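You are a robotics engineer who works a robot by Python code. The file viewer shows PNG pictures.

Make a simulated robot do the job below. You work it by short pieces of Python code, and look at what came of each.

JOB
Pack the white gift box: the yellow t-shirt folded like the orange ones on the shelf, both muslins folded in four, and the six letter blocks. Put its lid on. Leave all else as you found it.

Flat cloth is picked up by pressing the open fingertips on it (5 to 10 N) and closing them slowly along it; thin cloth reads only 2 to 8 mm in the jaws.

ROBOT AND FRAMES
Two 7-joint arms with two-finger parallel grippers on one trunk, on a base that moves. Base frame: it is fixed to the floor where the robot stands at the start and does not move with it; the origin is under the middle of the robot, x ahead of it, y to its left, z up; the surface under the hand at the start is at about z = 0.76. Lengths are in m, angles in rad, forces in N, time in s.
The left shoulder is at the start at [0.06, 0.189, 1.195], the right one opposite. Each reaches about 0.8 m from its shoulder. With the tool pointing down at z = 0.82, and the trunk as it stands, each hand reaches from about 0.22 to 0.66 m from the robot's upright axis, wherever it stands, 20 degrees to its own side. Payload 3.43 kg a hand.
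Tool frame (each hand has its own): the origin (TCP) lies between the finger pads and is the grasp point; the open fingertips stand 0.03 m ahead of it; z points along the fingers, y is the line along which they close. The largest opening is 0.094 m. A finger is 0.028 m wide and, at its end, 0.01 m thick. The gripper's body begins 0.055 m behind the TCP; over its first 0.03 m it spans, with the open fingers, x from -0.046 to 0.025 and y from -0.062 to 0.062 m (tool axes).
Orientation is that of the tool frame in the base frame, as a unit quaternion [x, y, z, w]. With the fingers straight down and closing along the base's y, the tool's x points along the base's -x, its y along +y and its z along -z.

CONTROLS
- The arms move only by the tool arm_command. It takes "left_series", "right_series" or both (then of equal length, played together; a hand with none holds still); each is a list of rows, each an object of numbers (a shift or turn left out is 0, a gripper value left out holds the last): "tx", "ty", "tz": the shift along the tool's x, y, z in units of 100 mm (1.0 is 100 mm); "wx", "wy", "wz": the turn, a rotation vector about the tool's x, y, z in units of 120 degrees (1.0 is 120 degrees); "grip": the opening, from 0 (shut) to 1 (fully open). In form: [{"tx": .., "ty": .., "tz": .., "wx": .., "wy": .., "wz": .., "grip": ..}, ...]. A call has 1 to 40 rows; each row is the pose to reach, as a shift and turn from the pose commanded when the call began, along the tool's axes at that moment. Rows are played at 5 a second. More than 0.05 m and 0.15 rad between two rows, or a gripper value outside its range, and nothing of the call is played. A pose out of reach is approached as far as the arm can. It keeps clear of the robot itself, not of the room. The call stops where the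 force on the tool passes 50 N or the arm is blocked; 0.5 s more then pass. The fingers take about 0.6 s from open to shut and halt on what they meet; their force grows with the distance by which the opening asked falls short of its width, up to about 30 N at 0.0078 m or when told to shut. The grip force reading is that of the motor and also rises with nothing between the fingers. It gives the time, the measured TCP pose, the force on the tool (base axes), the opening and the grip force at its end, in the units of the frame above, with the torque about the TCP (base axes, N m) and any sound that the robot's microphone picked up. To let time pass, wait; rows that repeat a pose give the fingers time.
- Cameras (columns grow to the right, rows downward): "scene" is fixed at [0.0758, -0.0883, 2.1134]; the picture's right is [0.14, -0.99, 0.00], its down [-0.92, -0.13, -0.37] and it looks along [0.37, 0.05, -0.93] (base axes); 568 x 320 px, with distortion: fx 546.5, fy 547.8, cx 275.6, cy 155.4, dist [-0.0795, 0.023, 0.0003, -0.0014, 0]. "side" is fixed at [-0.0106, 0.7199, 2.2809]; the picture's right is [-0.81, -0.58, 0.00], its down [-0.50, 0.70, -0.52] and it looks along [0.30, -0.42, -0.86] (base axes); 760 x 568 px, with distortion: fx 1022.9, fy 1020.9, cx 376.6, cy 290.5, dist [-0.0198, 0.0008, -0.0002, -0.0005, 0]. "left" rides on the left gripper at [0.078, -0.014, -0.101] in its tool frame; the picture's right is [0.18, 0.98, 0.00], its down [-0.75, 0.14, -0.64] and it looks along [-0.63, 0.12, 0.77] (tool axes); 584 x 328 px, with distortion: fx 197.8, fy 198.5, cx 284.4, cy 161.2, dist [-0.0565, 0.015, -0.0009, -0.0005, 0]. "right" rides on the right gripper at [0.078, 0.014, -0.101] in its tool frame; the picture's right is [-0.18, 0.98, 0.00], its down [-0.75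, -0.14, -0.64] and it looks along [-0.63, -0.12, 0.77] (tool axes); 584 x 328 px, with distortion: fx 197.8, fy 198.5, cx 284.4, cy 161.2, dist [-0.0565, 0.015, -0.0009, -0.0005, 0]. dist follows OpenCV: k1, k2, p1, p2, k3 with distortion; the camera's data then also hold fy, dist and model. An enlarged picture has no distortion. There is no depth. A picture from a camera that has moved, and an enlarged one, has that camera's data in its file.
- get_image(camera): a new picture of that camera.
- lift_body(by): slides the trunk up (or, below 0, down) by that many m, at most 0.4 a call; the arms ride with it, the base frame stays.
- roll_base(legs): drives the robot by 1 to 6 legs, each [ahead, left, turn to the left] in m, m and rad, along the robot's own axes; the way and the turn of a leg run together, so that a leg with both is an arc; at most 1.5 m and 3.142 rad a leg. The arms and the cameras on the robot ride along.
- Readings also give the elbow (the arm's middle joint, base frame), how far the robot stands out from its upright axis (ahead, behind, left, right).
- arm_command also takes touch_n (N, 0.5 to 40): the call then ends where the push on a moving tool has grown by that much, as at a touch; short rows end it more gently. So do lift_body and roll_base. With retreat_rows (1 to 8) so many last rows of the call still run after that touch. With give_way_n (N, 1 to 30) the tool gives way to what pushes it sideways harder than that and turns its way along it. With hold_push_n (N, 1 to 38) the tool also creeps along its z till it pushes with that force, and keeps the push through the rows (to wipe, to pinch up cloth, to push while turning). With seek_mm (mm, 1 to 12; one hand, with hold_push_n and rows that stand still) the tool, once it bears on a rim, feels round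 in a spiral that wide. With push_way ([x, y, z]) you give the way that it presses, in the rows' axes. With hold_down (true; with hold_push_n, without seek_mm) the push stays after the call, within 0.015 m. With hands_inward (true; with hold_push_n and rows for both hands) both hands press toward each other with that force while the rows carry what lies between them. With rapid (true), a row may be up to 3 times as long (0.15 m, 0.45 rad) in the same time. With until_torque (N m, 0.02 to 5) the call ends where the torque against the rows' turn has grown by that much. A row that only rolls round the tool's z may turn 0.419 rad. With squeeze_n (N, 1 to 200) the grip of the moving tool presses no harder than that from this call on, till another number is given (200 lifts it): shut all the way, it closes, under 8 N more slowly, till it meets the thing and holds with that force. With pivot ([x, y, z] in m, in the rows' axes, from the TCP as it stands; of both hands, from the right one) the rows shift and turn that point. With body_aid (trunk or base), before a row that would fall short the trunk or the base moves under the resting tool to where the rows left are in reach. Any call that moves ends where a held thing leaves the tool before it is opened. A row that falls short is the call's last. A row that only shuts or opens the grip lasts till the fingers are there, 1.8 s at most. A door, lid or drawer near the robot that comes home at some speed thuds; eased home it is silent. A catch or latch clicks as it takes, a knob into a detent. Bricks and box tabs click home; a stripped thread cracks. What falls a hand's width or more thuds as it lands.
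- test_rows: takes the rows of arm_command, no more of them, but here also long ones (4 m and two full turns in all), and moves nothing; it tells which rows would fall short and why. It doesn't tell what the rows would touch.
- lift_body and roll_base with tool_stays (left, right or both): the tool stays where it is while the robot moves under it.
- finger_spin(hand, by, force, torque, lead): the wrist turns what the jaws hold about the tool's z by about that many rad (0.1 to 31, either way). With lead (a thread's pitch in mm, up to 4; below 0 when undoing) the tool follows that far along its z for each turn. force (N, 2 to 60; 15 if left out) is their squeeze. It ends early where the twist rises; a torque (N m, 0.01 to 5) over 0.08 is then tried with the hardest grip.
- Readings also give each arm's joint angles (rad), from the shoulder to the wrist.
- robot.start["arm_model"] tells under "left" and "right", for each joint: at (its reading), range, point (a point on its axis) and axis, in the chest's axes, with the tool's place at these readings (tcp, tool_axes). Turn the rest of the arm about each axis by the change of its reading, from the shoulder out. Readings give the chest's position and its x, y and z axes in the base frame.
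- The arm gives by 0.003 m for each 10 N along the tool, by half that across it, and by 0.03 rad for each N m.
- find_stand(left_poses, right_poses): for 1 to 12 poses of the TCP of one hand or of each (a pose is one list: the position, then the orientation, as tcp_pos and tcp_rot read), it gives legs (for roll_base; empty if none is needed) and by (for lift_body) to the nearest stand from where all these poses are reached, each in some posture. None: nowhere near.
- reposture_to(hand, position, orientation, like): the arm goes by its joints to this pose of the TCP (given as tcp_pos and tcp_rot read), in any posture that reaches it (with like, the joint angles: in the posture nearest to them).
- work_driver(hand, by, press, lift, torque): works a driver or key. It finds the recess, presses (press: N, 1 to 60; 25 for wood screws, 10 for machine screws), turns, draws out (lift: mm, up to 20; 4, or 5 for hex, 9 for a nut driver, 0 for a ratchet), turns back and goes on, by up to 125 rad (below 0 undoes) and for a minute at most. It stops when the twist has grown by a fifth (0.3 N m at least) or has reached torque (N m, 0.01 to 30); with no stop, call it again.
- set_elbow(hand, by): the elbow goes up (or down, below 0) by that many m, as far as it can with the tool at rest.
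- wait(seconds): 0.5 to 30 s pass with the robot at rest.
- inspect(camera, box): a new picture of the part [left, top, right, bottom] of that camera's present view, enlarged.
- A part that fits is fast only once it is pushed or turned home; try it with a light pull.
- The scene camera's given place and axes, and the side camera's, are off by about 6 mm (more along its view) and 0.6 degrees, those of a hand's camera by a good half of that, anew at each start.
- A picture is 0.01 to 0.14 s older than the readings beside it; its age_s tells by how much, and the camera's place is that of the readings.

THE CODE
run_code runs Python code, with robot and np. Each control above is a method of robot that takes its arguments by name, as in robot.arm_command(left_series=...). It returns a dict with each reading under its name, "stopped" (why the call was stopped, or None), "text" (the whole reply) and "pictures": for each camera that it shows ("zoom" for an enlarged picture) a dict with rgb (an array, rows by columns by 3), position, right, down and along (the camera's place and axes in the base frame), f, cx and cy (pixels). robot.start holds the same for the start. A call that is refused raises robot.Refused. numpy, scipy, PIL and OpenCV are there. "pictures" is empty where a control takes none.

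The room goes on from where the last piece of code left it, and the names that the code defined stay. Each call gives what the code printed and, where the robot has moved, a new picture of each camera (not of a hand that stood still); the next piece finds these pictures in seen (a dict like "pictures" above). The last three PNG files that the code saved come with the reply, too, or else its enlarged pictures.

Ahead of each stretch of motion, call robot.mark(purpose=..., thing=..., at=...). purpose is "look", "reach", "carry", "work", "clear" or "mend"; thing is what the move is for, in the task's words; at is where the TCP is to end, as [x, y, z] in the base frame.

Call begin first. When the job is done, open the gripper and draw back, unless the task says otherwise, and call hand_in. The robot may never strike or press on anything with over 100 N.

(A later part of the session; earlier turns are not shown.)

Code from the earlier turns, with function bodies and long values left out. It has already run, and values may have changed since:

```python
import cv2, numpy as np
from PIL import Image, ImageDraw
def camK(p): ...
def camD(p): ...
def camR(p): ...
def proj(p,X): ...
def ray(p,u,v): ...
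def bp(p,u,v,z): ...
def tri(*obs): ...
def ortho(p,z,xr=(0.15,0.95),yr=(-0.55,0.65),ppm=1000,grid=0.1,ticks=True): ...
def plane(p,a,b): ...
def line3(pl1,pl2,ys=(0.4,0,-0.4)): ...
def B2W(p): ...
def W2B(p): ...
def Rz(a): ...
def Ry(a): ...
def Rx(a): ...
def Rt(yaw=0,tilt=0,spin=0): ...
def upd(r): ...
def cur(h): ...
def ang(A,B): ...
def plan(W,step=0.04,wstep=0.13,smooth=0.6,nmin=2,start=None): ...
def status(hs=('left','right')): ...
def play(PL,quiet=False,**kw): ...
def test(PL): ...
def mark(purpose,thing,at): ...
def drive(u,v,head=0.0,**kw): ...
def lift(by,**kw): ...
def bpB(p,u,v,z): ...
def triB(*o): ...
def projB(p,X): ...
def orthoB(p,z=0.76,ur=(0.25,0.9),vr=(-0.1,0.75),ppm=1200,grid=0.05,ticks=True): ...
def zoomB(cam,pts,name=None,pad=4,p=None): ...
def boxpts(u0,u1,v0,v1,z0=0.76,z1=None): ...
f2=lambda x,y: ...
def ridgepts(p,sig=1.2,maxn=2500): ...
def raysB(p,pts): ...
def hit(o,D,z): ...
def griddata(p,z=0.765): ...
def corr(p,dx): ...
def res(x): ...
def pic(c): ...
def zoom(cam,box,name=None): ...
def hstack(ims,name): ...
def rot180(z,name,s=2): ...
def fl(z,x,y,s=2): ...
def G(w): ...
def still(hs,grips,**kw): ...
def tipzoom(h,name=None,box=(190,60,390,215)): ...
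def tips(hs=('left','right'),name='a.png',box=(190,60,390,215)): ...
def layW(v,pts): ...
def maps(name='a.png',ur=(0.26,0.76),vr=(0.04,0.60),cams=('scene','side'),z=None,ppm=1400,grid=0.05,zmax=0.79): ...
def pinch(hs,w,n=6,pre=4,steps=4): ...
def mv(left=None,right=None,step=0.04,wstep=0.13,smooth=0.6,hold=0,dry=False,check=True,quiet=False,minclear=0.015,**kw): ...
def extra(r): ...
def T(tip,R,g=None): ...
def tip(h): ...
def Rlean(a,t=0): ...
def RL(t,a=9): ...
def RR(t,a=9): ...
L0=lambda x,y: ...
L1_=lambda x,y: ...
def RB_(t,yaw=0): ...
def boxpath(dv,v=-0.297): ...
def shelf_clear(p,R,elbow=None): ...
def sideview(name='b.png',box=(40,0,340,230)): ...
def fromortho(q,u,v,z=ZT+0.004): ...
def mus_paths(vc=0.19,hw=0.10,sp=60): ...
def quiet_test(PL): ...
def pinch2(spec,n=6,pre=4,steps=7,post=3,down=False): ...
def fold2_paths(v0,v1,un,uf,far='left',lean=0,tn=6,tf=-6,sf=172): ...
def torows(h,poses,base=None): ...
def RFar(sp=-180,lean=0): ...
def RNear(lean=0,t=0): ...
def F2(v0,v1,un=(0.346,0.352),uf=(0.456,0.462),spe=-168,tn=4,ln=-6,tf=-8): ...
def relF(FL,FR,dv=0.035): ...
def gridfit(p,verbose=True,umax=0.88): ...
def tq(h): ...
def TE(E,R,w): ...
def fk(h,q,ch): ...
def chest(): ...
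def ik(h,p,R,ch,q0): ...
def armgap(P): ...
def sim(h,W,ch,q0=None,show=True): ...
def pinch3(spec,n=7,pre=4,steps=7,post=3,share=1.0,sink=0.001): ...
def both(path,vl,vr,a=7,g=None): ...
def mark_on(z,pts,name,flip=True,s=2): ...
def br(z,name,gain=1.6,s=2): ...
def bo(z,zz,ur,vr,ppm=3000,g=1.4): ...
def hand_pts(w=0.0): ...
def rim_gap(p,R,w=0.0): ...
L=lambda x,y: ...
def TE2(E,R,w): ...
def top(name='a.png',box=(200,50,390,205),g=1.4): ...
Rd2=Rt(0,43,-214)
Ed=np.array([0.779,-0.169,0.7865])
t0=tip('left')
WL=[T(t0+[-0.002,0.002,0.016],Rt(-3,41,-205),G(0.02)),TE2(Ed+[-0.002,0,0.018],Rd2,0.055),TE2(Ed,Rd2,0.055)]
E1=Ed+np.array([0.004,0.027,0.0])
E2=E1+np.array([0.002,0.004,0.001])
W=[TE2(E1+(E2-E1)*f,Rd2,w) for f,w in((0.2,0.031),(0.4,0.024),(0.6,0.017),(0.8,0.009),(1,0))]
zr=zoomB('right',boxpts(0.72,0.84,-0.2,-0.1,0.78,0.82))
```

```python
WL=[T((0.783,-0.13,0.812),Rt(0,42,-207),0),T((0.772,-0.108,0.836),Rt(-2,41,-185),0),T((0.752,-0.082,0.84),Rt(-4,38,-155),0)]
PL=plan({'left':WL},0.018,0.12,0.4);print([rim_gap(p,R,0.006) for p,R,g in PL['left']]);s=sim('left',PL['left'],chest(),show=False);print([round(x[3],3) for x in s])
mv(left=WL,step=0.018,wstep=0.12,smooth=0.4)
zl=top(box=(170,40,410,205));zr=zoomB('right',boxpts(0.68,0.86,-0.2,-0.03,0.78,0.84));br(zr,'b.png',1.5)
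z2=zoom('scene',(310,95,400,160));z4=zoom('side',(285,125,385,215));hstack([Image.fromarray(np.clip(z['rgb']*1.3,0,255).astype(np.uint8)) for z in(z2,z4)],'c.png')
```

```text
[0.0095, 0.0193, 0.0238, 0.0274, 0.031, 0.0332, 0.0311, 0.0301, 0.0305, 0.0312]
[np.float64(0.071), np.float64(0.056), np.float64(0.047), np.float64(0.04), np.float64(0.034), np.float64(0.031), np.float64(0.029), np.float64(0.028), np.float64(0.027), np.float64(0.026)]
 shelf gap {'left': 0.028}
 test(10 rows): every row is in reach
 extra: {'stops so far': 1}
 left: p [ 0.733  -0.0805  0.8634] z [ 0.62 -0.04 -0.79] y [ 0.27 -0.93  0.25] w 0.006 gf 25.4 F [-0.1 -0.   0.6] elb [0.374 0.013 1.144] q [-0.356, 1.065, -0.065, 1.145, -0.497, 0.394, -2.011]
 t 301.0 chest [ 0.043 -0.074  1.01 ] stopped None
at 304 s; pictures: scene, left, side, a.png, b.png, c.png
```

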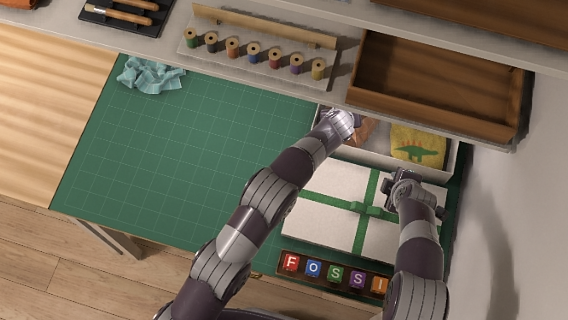

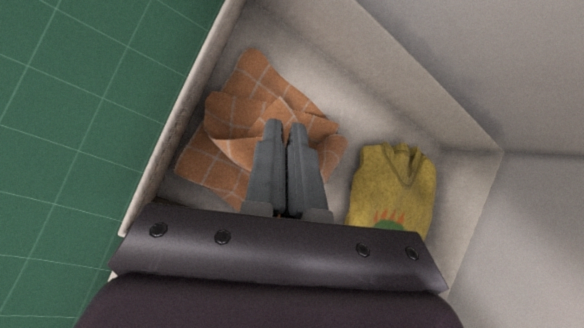

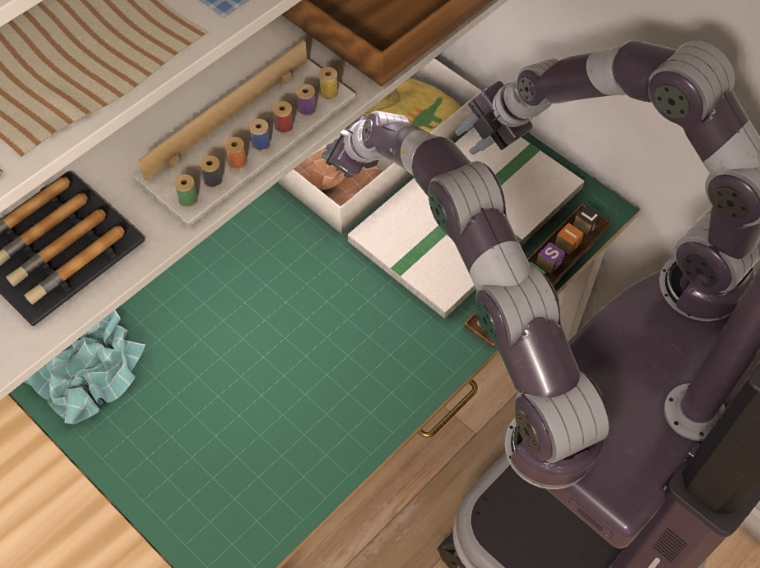

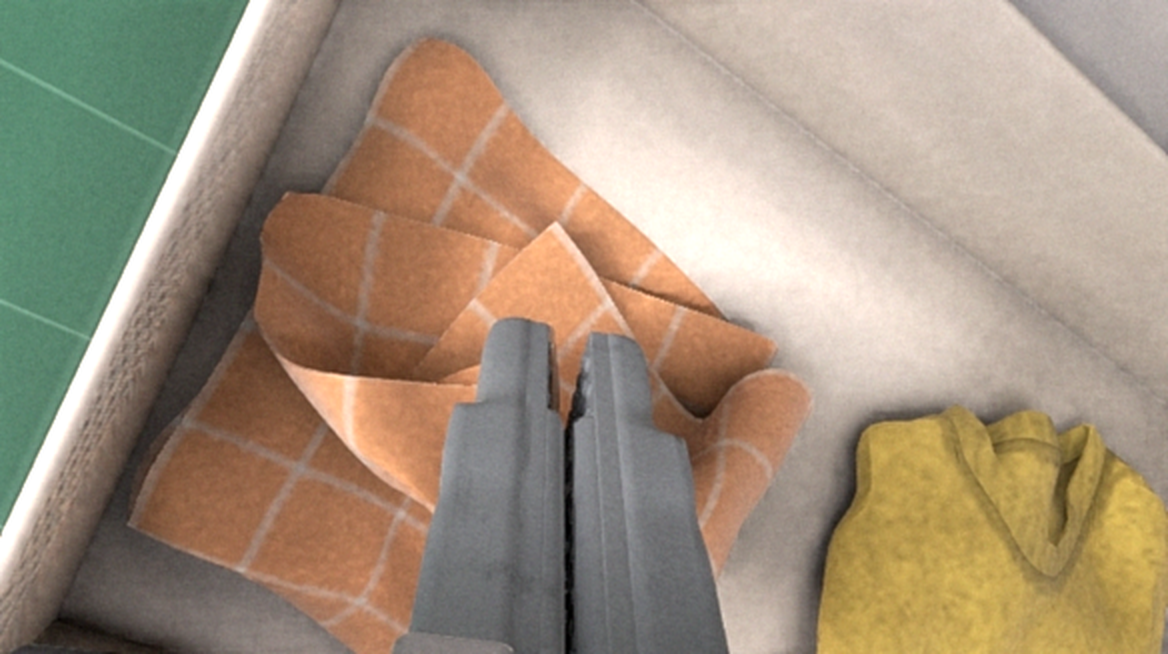

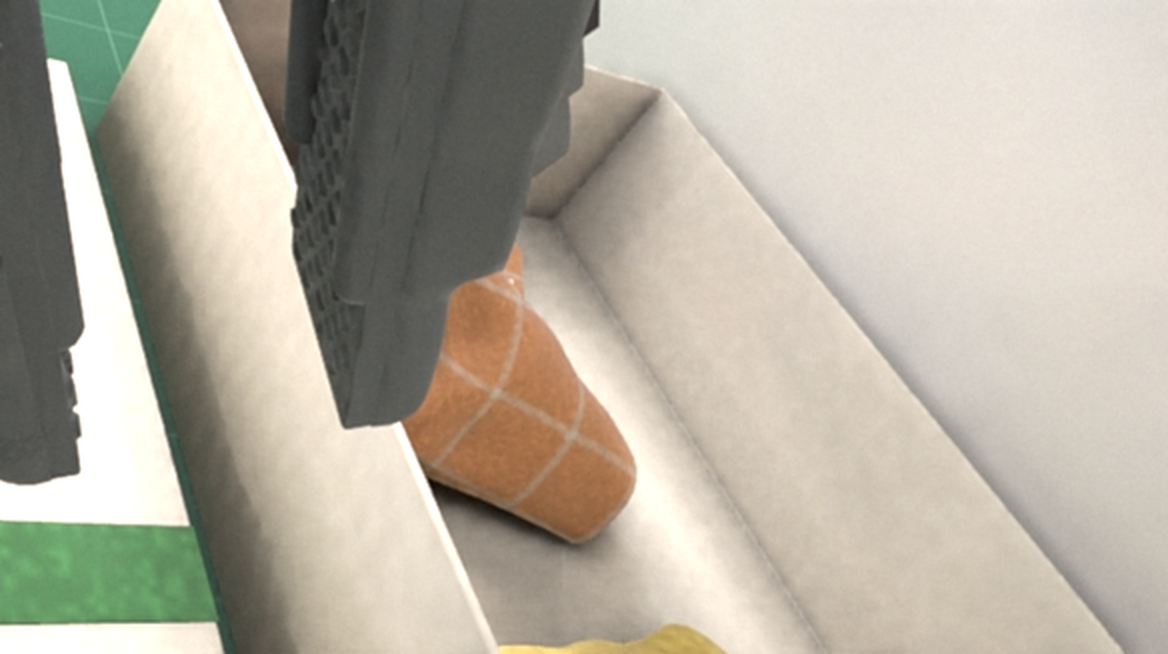

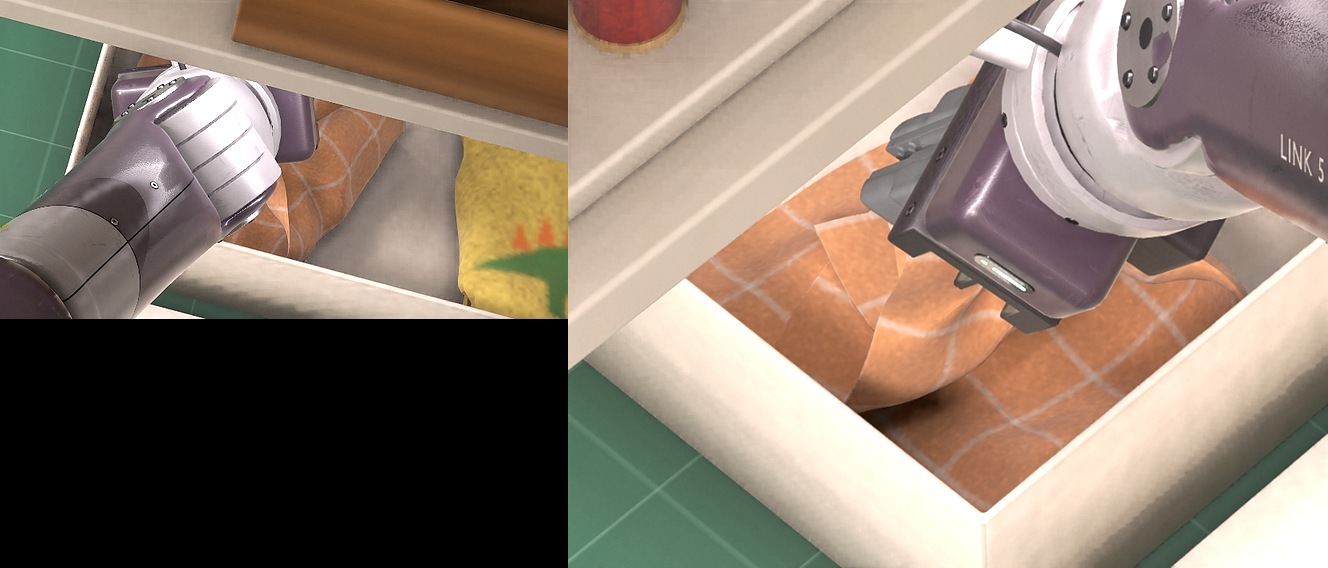

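```python
WL=[T((0.728,-0.062,0.838),Rt(-6,33,-125),0),T((0.71,-0.049,0.822),Rt(-10,26,-95),0),T((0.707,-0.045,0.80),RL(19,7),0)]
PL=plan({'left':WL},0.015,0.12,0.4);print([rim_gap(p,R,0.006) for p,R,g in PL['left']]);s=sim('left',PL['left'],chest(),show=False);print([round(x[3],3) for x in s])
mv(left=WL,step=0.015,wstep=0.12,smooth=0.4)
zr=zoomB('right',boxpts(0.68,0.86,-0.2,-0.03,0.78,0.84));br(zr,'b.png',1.5)
z2=zoom('scene',(310,95,400,160));z4=zoom('side',(285,125,385,215));hstack([Image.fromarray(np.clip(z['rgb']*1.3,0,255).astype(np.uint8)) for z in(z2,z4)],'c.png')
zl=zoom('left',(170,90,420,205));br(zl,'a.png',1.4)
```

```text
[0.0316, 0.0321, 0.0315, 0.0316, 0.0273, 0.0239, 0.0209, 0.0176, 0.0144, 0.0126, 0.0114, 0.0097]
[np.float64(0.027), np.float64(0.026), np.float64(0.025), np.float64(0.024), np.float64(0.023), np.float64(0.022), np.float64(0.021), np.float64(0.02), np.float64(0.019), np.float64(0.018), np.float64(0.018), np.float64(0.018)]
 shelf gap {'left': 0.02}
 test(12 rows): every row is in reach
 extra: {'stops so far': 1}
 left: p [ 0.6971 -0.0419  0.8281] z [ 0.33 -0.12 -0.94] y [0.94 0.04 0.33] w 0.006 gf 25.1 F [0.4 0.5 0.5] elb [0.388 0.044 1.136] q [-0.244, 1.091, -0.061, 1.098, 0.059, 0.656, -1.344]
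 t 312.2 chest [ 0.043 -0.074  1.01 ] stopped None
at 316 s; pictures: scene, left, side, b.png, c.png, a.png
```

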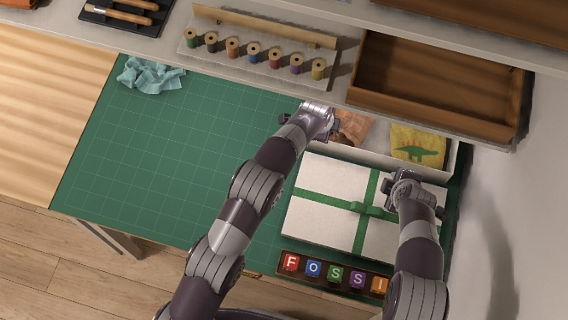

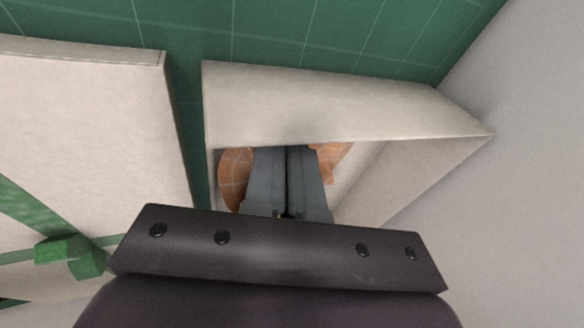

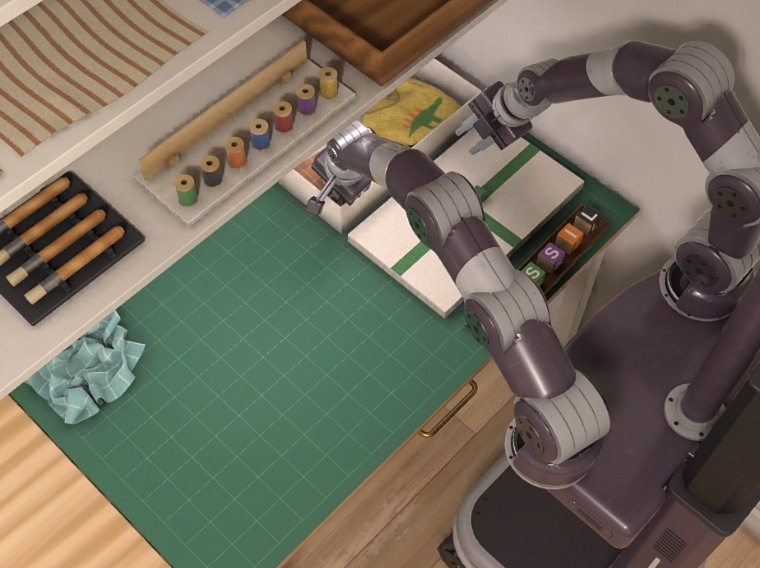

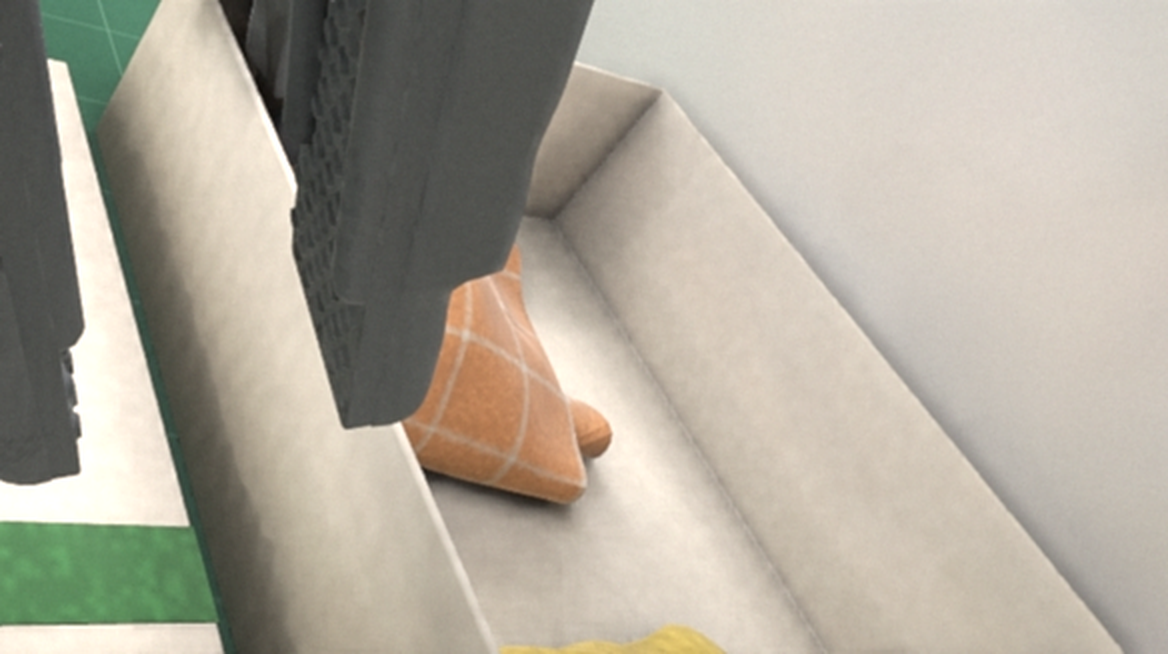

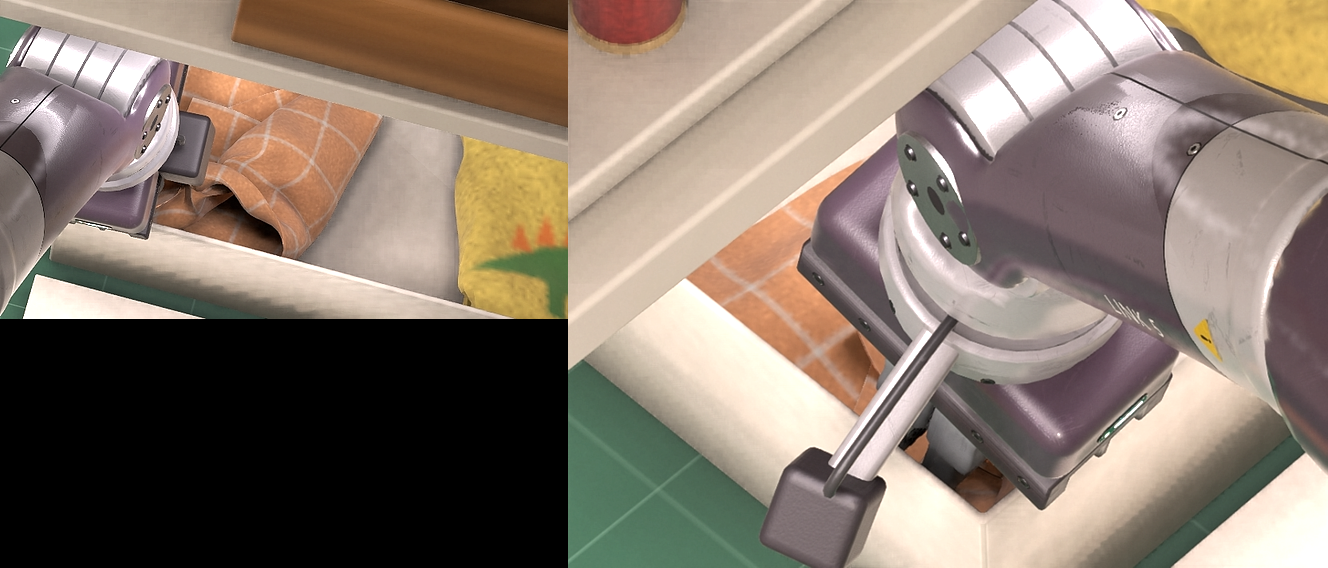

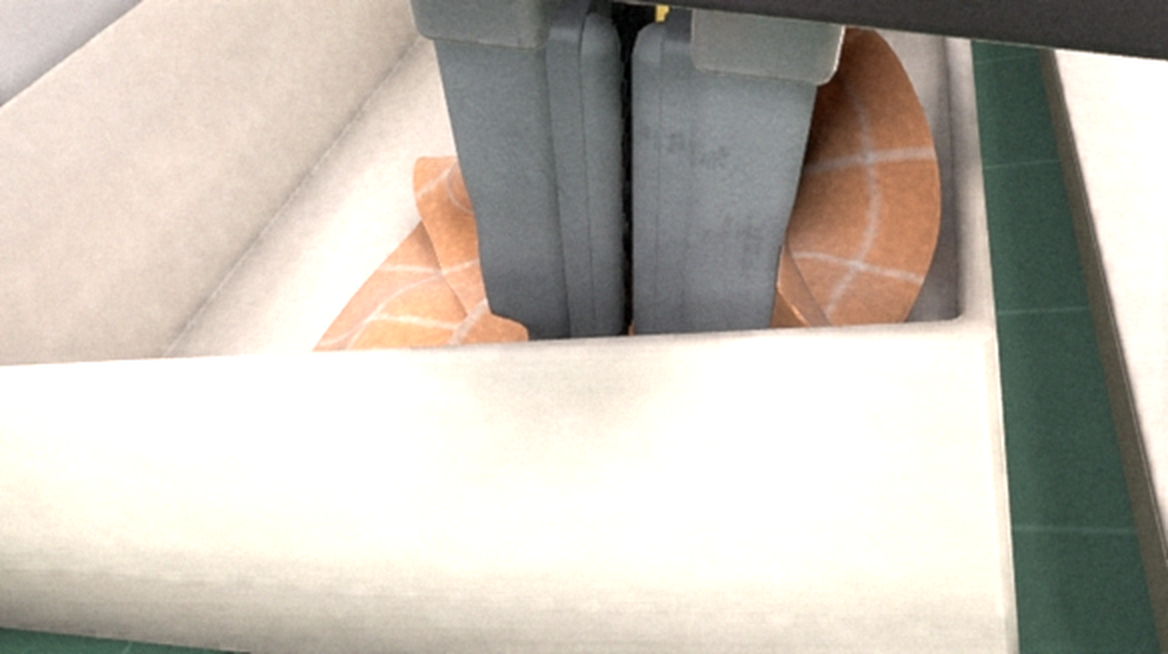

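```python
mark('clear','peach muslin',T((0.735,-0.075,0.865),Rt(-10,42,-172))[0])
WL=[T((0.709,-0.045,0.802),RL(19,7),G(0.016)),T((0.706,-0.045,0.82),RL(26,7),G(0.016)),T((0.703,-0.047,0.843),RL(33,7),G(0.02)),T((0.715,-0.06,0.864),Rt(-7,40,-125),G(0.05)),T((0.735,-0.078,0.866),Rt(-8,42,-172),G(0.08))]
PL=plan({'left':WL},0.02,0.13,0.3);print([rim_gap(p,R,g*0.094) for p,R,g in PL['left']])
mv(left=WL,step=0.02,wstep=0.13,smooth=0.3)
zl=top(box=(170,40,410,205));zr=zoomB('right',boxpts(0.68,0.86,-0.2,-0.03,0.78,0.84));br(zr,'b.png',1.5)
z2=zoom('scene',(310,95,400,160));z4=zoom('side',(285,125,385,215));hstack([Image.fromarray(np.clip(z['rgb']*1.3,0,255).astype(np.uint8)) for z in(z2,z4)],'c.png')
```

```text
[0.0072, 0.0071, 0.0097, 0.0124, 0.0117, 0.0115, 0.012, 0.0133, 0.0153, 0.0157, 0.0158, 0.0166, 0.0183, 0.0205, 0.0197, 0.0183, 0.0182]
 shelf gap {'left': 0.025}
 test(17 rows): every row is in reach
 extra: {'stops so far': 1}
 left: p [ 0.7155 -0.0748  0.8886] z [ 0.66 -0.09 -0.75] y [-0.03 -1.    0.09] w 0.0809 gf 0.1 F [-0.   0.2  0.6] elb [0.357 0.024 1.18 ] q [-0.342, 0.932, -0.059, 1.351, -0.606, 0.243, -2.255]
 t 321.0 chest [ 0.043 -0.074  1.01 ] stopped None
at 321 s; pictures: scene, left, side, a.png, b.png, c.png
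```

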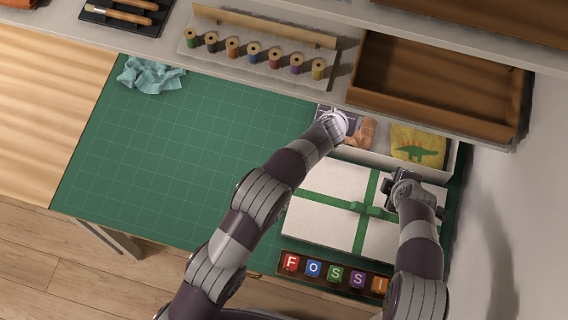

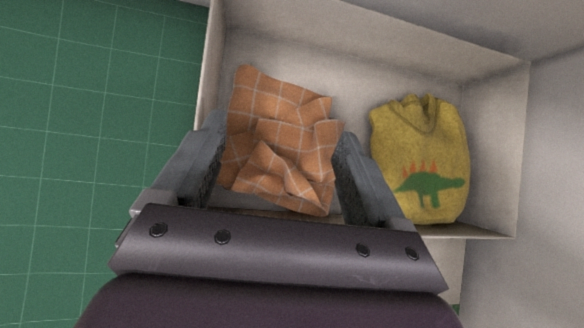

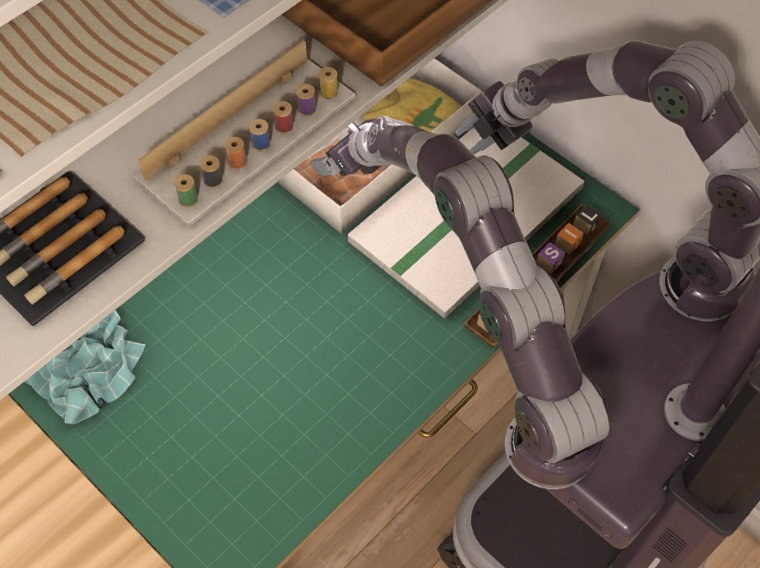

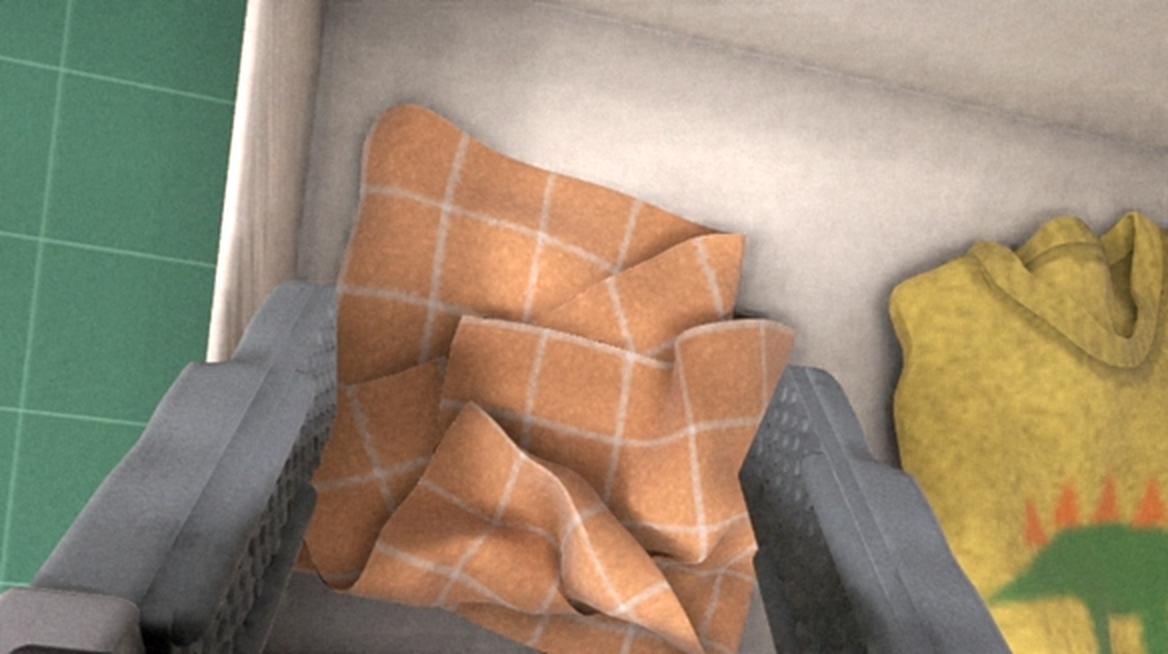

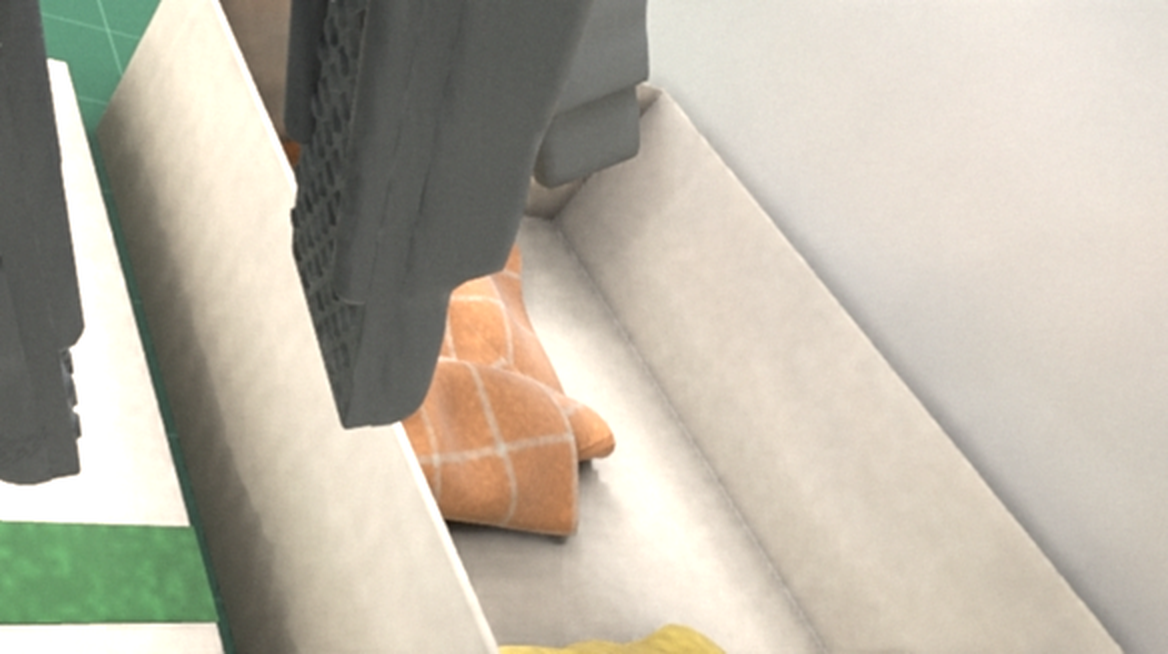

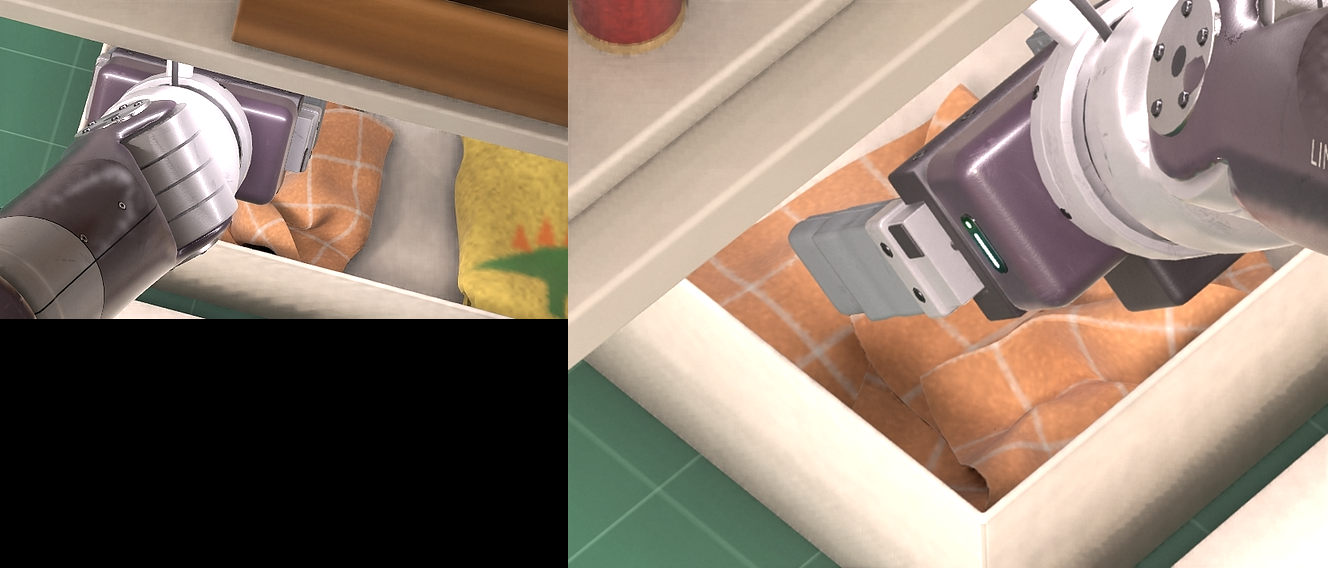

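```python
L=lambda x,y:(zl,x/2,y/2)
print('A',triB(L(462,318),(z4,852-568,315)))
print('R1 end',triB(L(475,403),(z4,921-568,380)))
zl2=zoom('left',(215,95,305,205));Image.fromarray(np.clip(zl2['rgb']*1.4,0,255).astype(np.uint8)).resize((1168,654),Image.LANCZOS).save('a.png')
z5=zoom('side',(305,160,360,205));Image.fromarray(np.clip(z5['rgb']*1.3,0,255).astype(np.uint8)).save('b.png')
bo(zl,0.785,(0.65,0.88),(-0.22,0.0),3000).save('c.png')
```

```text
A (array([ 0.7633, -0.0628,  0.7874]), [0.0023, 0.0023])
R1 end (array([ 0.7412, -0.0698,  0.7704]), [0.0033, 0.0033])
at 321 s; pictures: a.png, b.png, c.png
```

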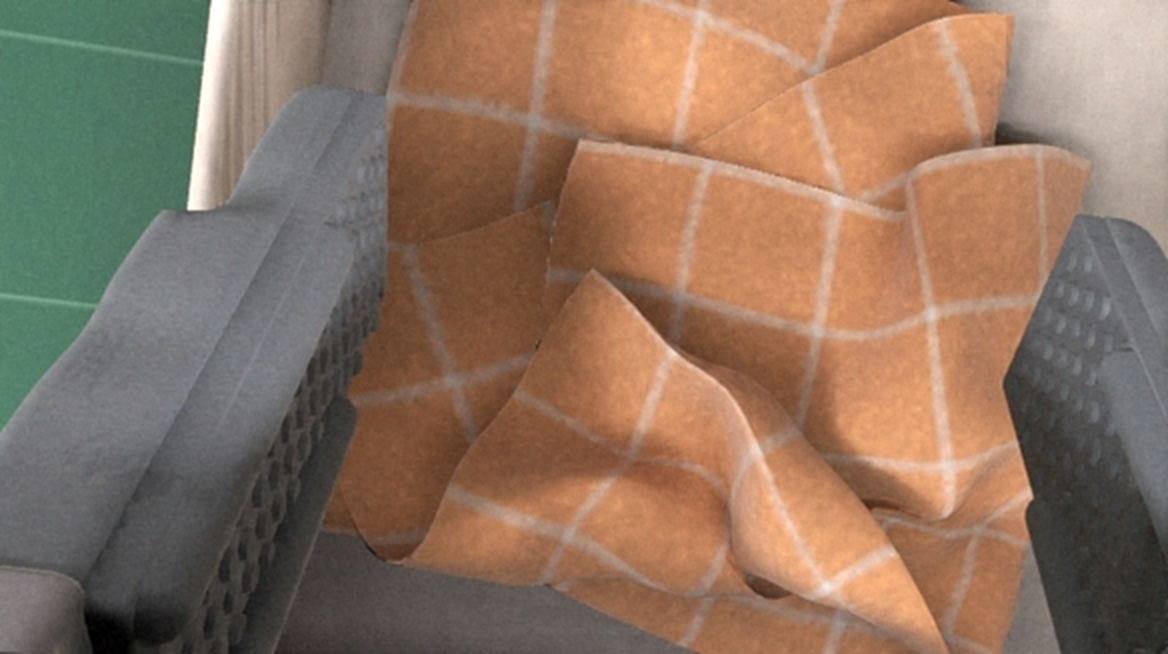

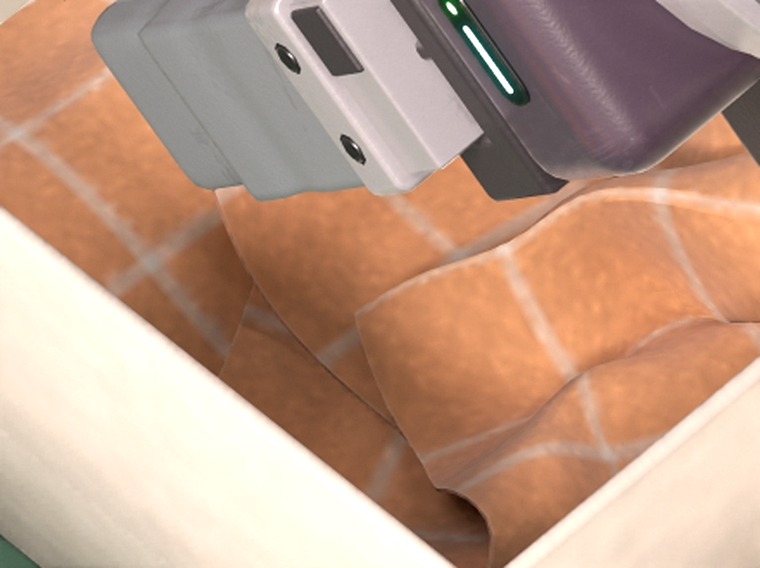

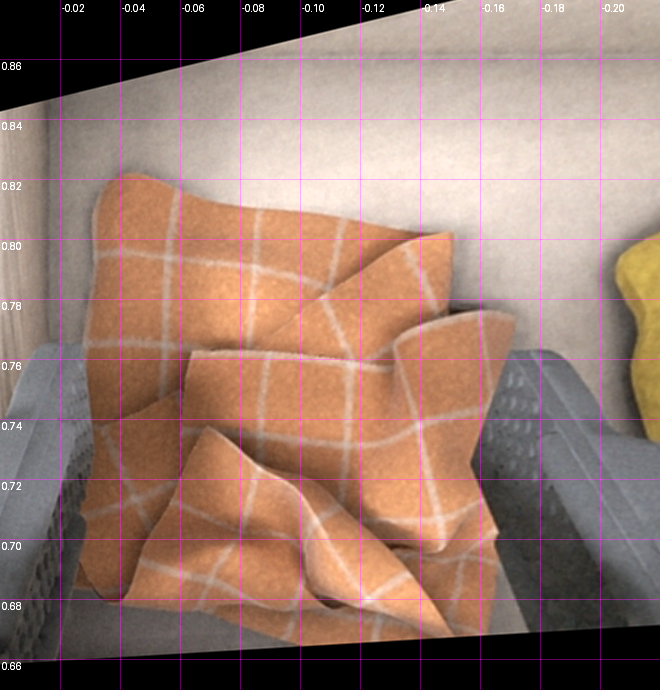

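```python
def TE1(E,R,w): return T(np.array(E)+w/2*R[:,1],R,G(w))   # E: inner tip edge of the -y finger
Ra=Rt(6,37,-170);print(Ra[:,1].round(2),Ra[:,0].round(2))
Ea=np.array([0.766,-0.056,0.7815])
WL=[TE1(Ea+[-0.012,-0.002,0.04],Ra,0.036),TE1(Ea,Ra,0.036)]
PL=plan({'left':WL},0.018,0.1,0.3);print([rim_gap(p,R,g*0.094) for p,R,g in PL['left']],rim_gap(*TE1(Ea+[0,-0.008,0],Ra,0)[:2]))
mark('mend','peach muslin (refold)',WL[-1][0])
mv(left=WL,step=0.018,wstep=0.1,smooth=0.3)
zl=top()
```

```text
[ 0.24 -0.96  0.1 ] [0.76 0.25 0.59]
[0.0197, 0.0231, 0.0257, 0.017, 0.0117, 0.0062, 0.0034] 0.0
 shelf gap {'left': 0.029}
 test(7 rows): every row is in reach
 extra: {'stops so far': 1}
 left: p [ 0.7529 -0.0757  0.8069] z [ 0.6   0.06 -0.8 ] y [ 0.24 -0.96  0.11] w 0.036 gf 0.0 F [0.1 0.1 0.6] elb [0.393 0.003 1.079] q [-0.367, 1.3, -0.108, 0.913, -0.593, 0.515, -2.047]
 t 322.8 chest [ 0.043 -0.074  1.01 ] stopped None
at 323 s; pictures: scene, left, side, a.png
```

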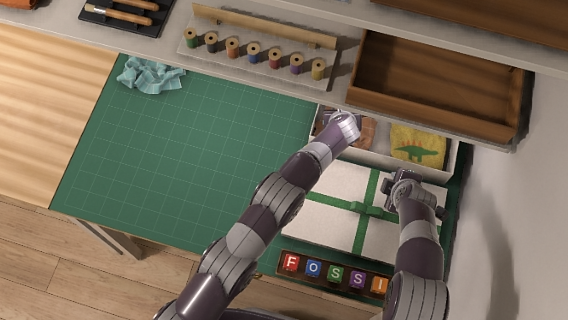

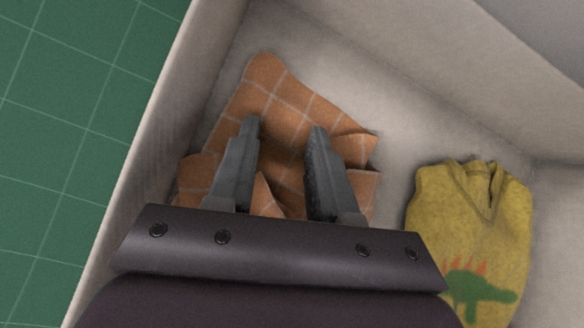

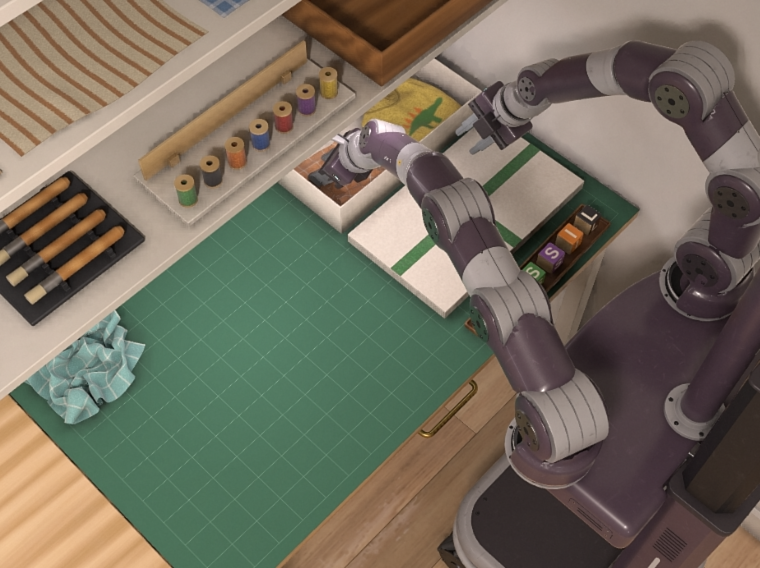

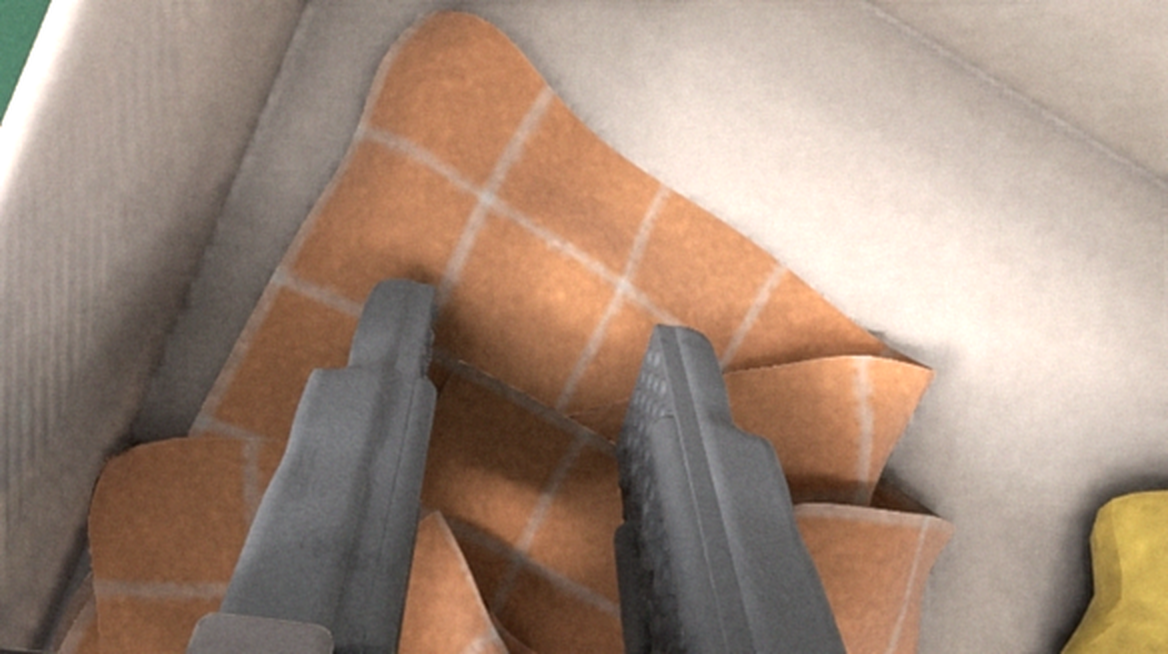

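```python
Rb=Rt(9,36,-178)
tc=np.array([0.7635,-0.0745,0.781])
print([rim_gap(*T(tc,Rb)[:2],w) for w in(0.036,0)],tip('left').round(4))
W=[T(tc+[0.003,0,0.004],Rb,G(0.036)),T(tc+[0,0,0.001],Rb,G(0.036)),T(tc,Rb,G(0.036))]+[T(tc+[0,0,-0.001*f],Rb,G(0.036*(1-f))) for f in(0.17,0.33,0.5,0.67,0.83,1)]
if rim_gap(*T(tc,Rb)[:2],0.036)>0.003:
    r=play({'left':W+[W[-1]]*3},False)
    zl=top()
```

```text
[0.0011, 0.0011] [ 0.7709 -0.0738  0.783 ]
at 323 s; pictures: none, as the robot has not moved
```

```python
Rb=Rt(7,31.5,-177)
tc=np.array([0.762,-0.0745,0.780])
g=[rim_gap(*T(tc,Rb)[:2],w) for w in(0.036,0)];print(g)
W=[T(tc+[0.005,0,0.005],Rt(6.5,34,-173),G(0.036)),T(tc+[0,0,0.002],Rb,G(0.036)),T(tc,Rb,G(0.036))]+[T(tc+[0,0,-0.001*f],Rb,G(0.036*(1-f))) for f in(0.17,0.33,0.5,0.67,0.83,1)]
if min(g)>0.004 and test({'left':W}):
    r=play({'left':W+[W[-1]]*3},False)
    zl=top()
```

```text
[0.0067, 0.0067]
 test(9 rows): every row is in reach
 extra: {'left_mean force': [0.01, 0.31, 0.45], 'right_mean force': [-0.24, -0.41, 0.32], 'stops so far': 1}
 left: p [ 0.746  -0.0767  0.8048] z [ 0.52  0.06 -0.85] y [ 0.16 -0.99  0.03] w 0.0 gf 23.2 F [-0.1  0.2  0.3] elb [0.396 0.003 1.069] q [-0.361, 1.354, -0.154, 0.824, -0.403, 0.656, -2.346]
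 t 326.6 chest [ 0.043 -0.074  1.01 ] stopped None
at 327 s; pictures: scene, left, side, a.png
```

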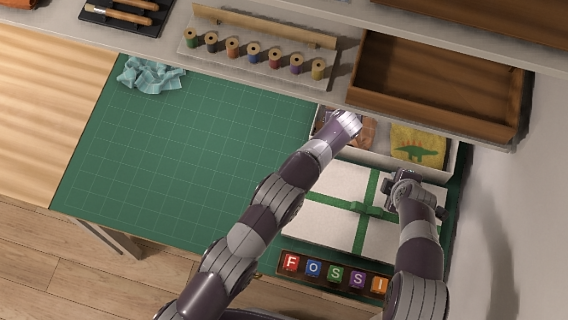

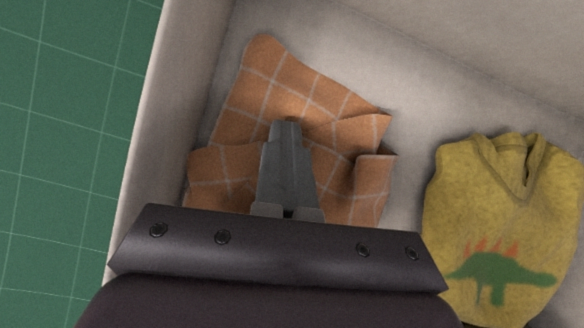

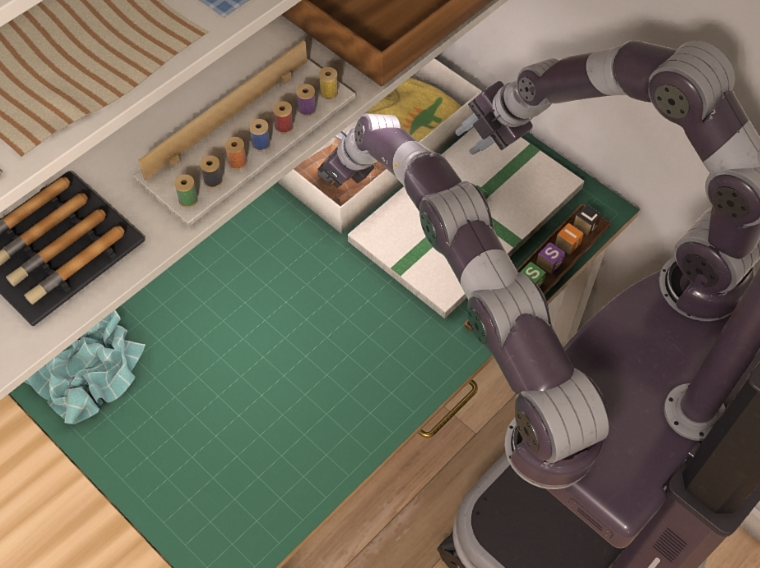

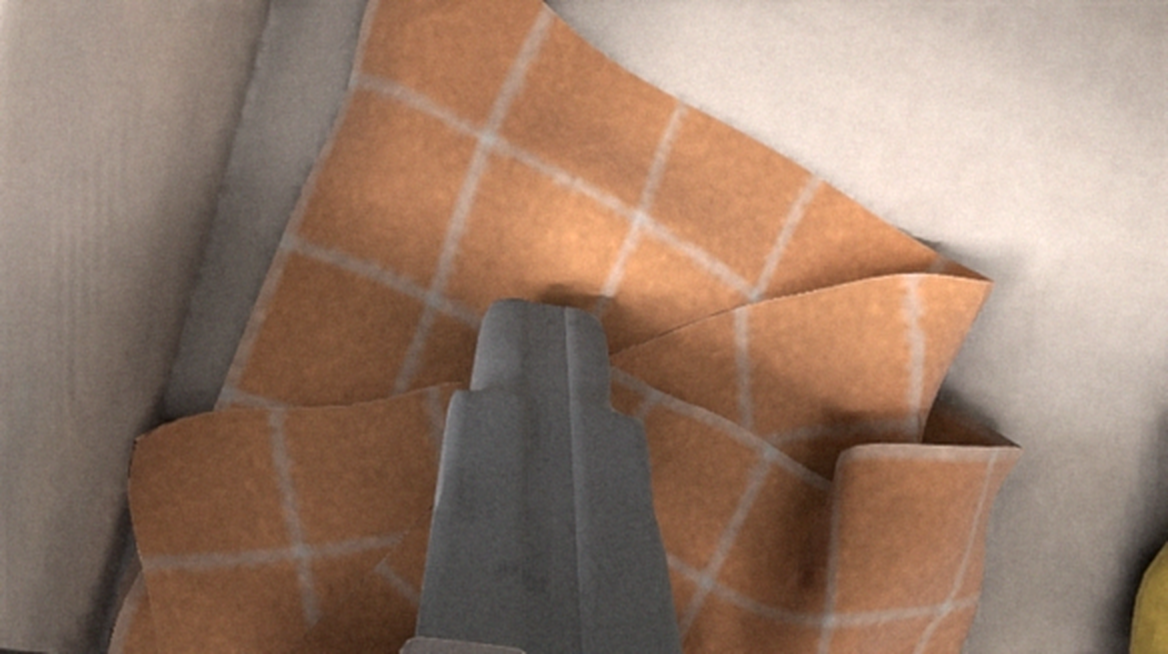

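```python
tc=np.array([0.7605,-0.0745,0.779])
print(rim_gap(*T(tc-[0,0,0.007],Rb)[:2],0.036))
W=[T(tc+[0,0,0.007],Rb,G(0.0)),T(tc+[0,0,0.009],Rb,G(0.02)),T(tc+[0,0,0.006],Rb,G(0.036)),T(tc,Rb,G(0.036))]
play({'left':W},True)
pinch2({'left':(0.036,None)},n=5,pre=4,steps=7,down=True)
zl=top()
```

```text
0.0023
 extra: {'stops so far': 1}
 extra: {'left_mean force': [-0.06, 0.81, 4.78], 'right_mean force': [-0.22, -0.35, 0.37], 'stops so far': 1}
 left: p [ 0.7452 -0.0762  0.8021] z [ 0.52  0.06 -0.85] y [ 0.17 -0.99  0.03] w 0.0019 gf 30.0 F [1.  1.2 4.7] elb [0.396 0.003 1.069] q [-0.361, 1.349, -0.141, 0.831, -0.419, 0.642, -2.32]
 t 335.3 chest [ 0.043 -0.074  1.01 ] stopped None
 tips {'left': array([ 0.7608, -0.0744,  0.7765])}
at 335 s; pictures: scene, side, a.png
```

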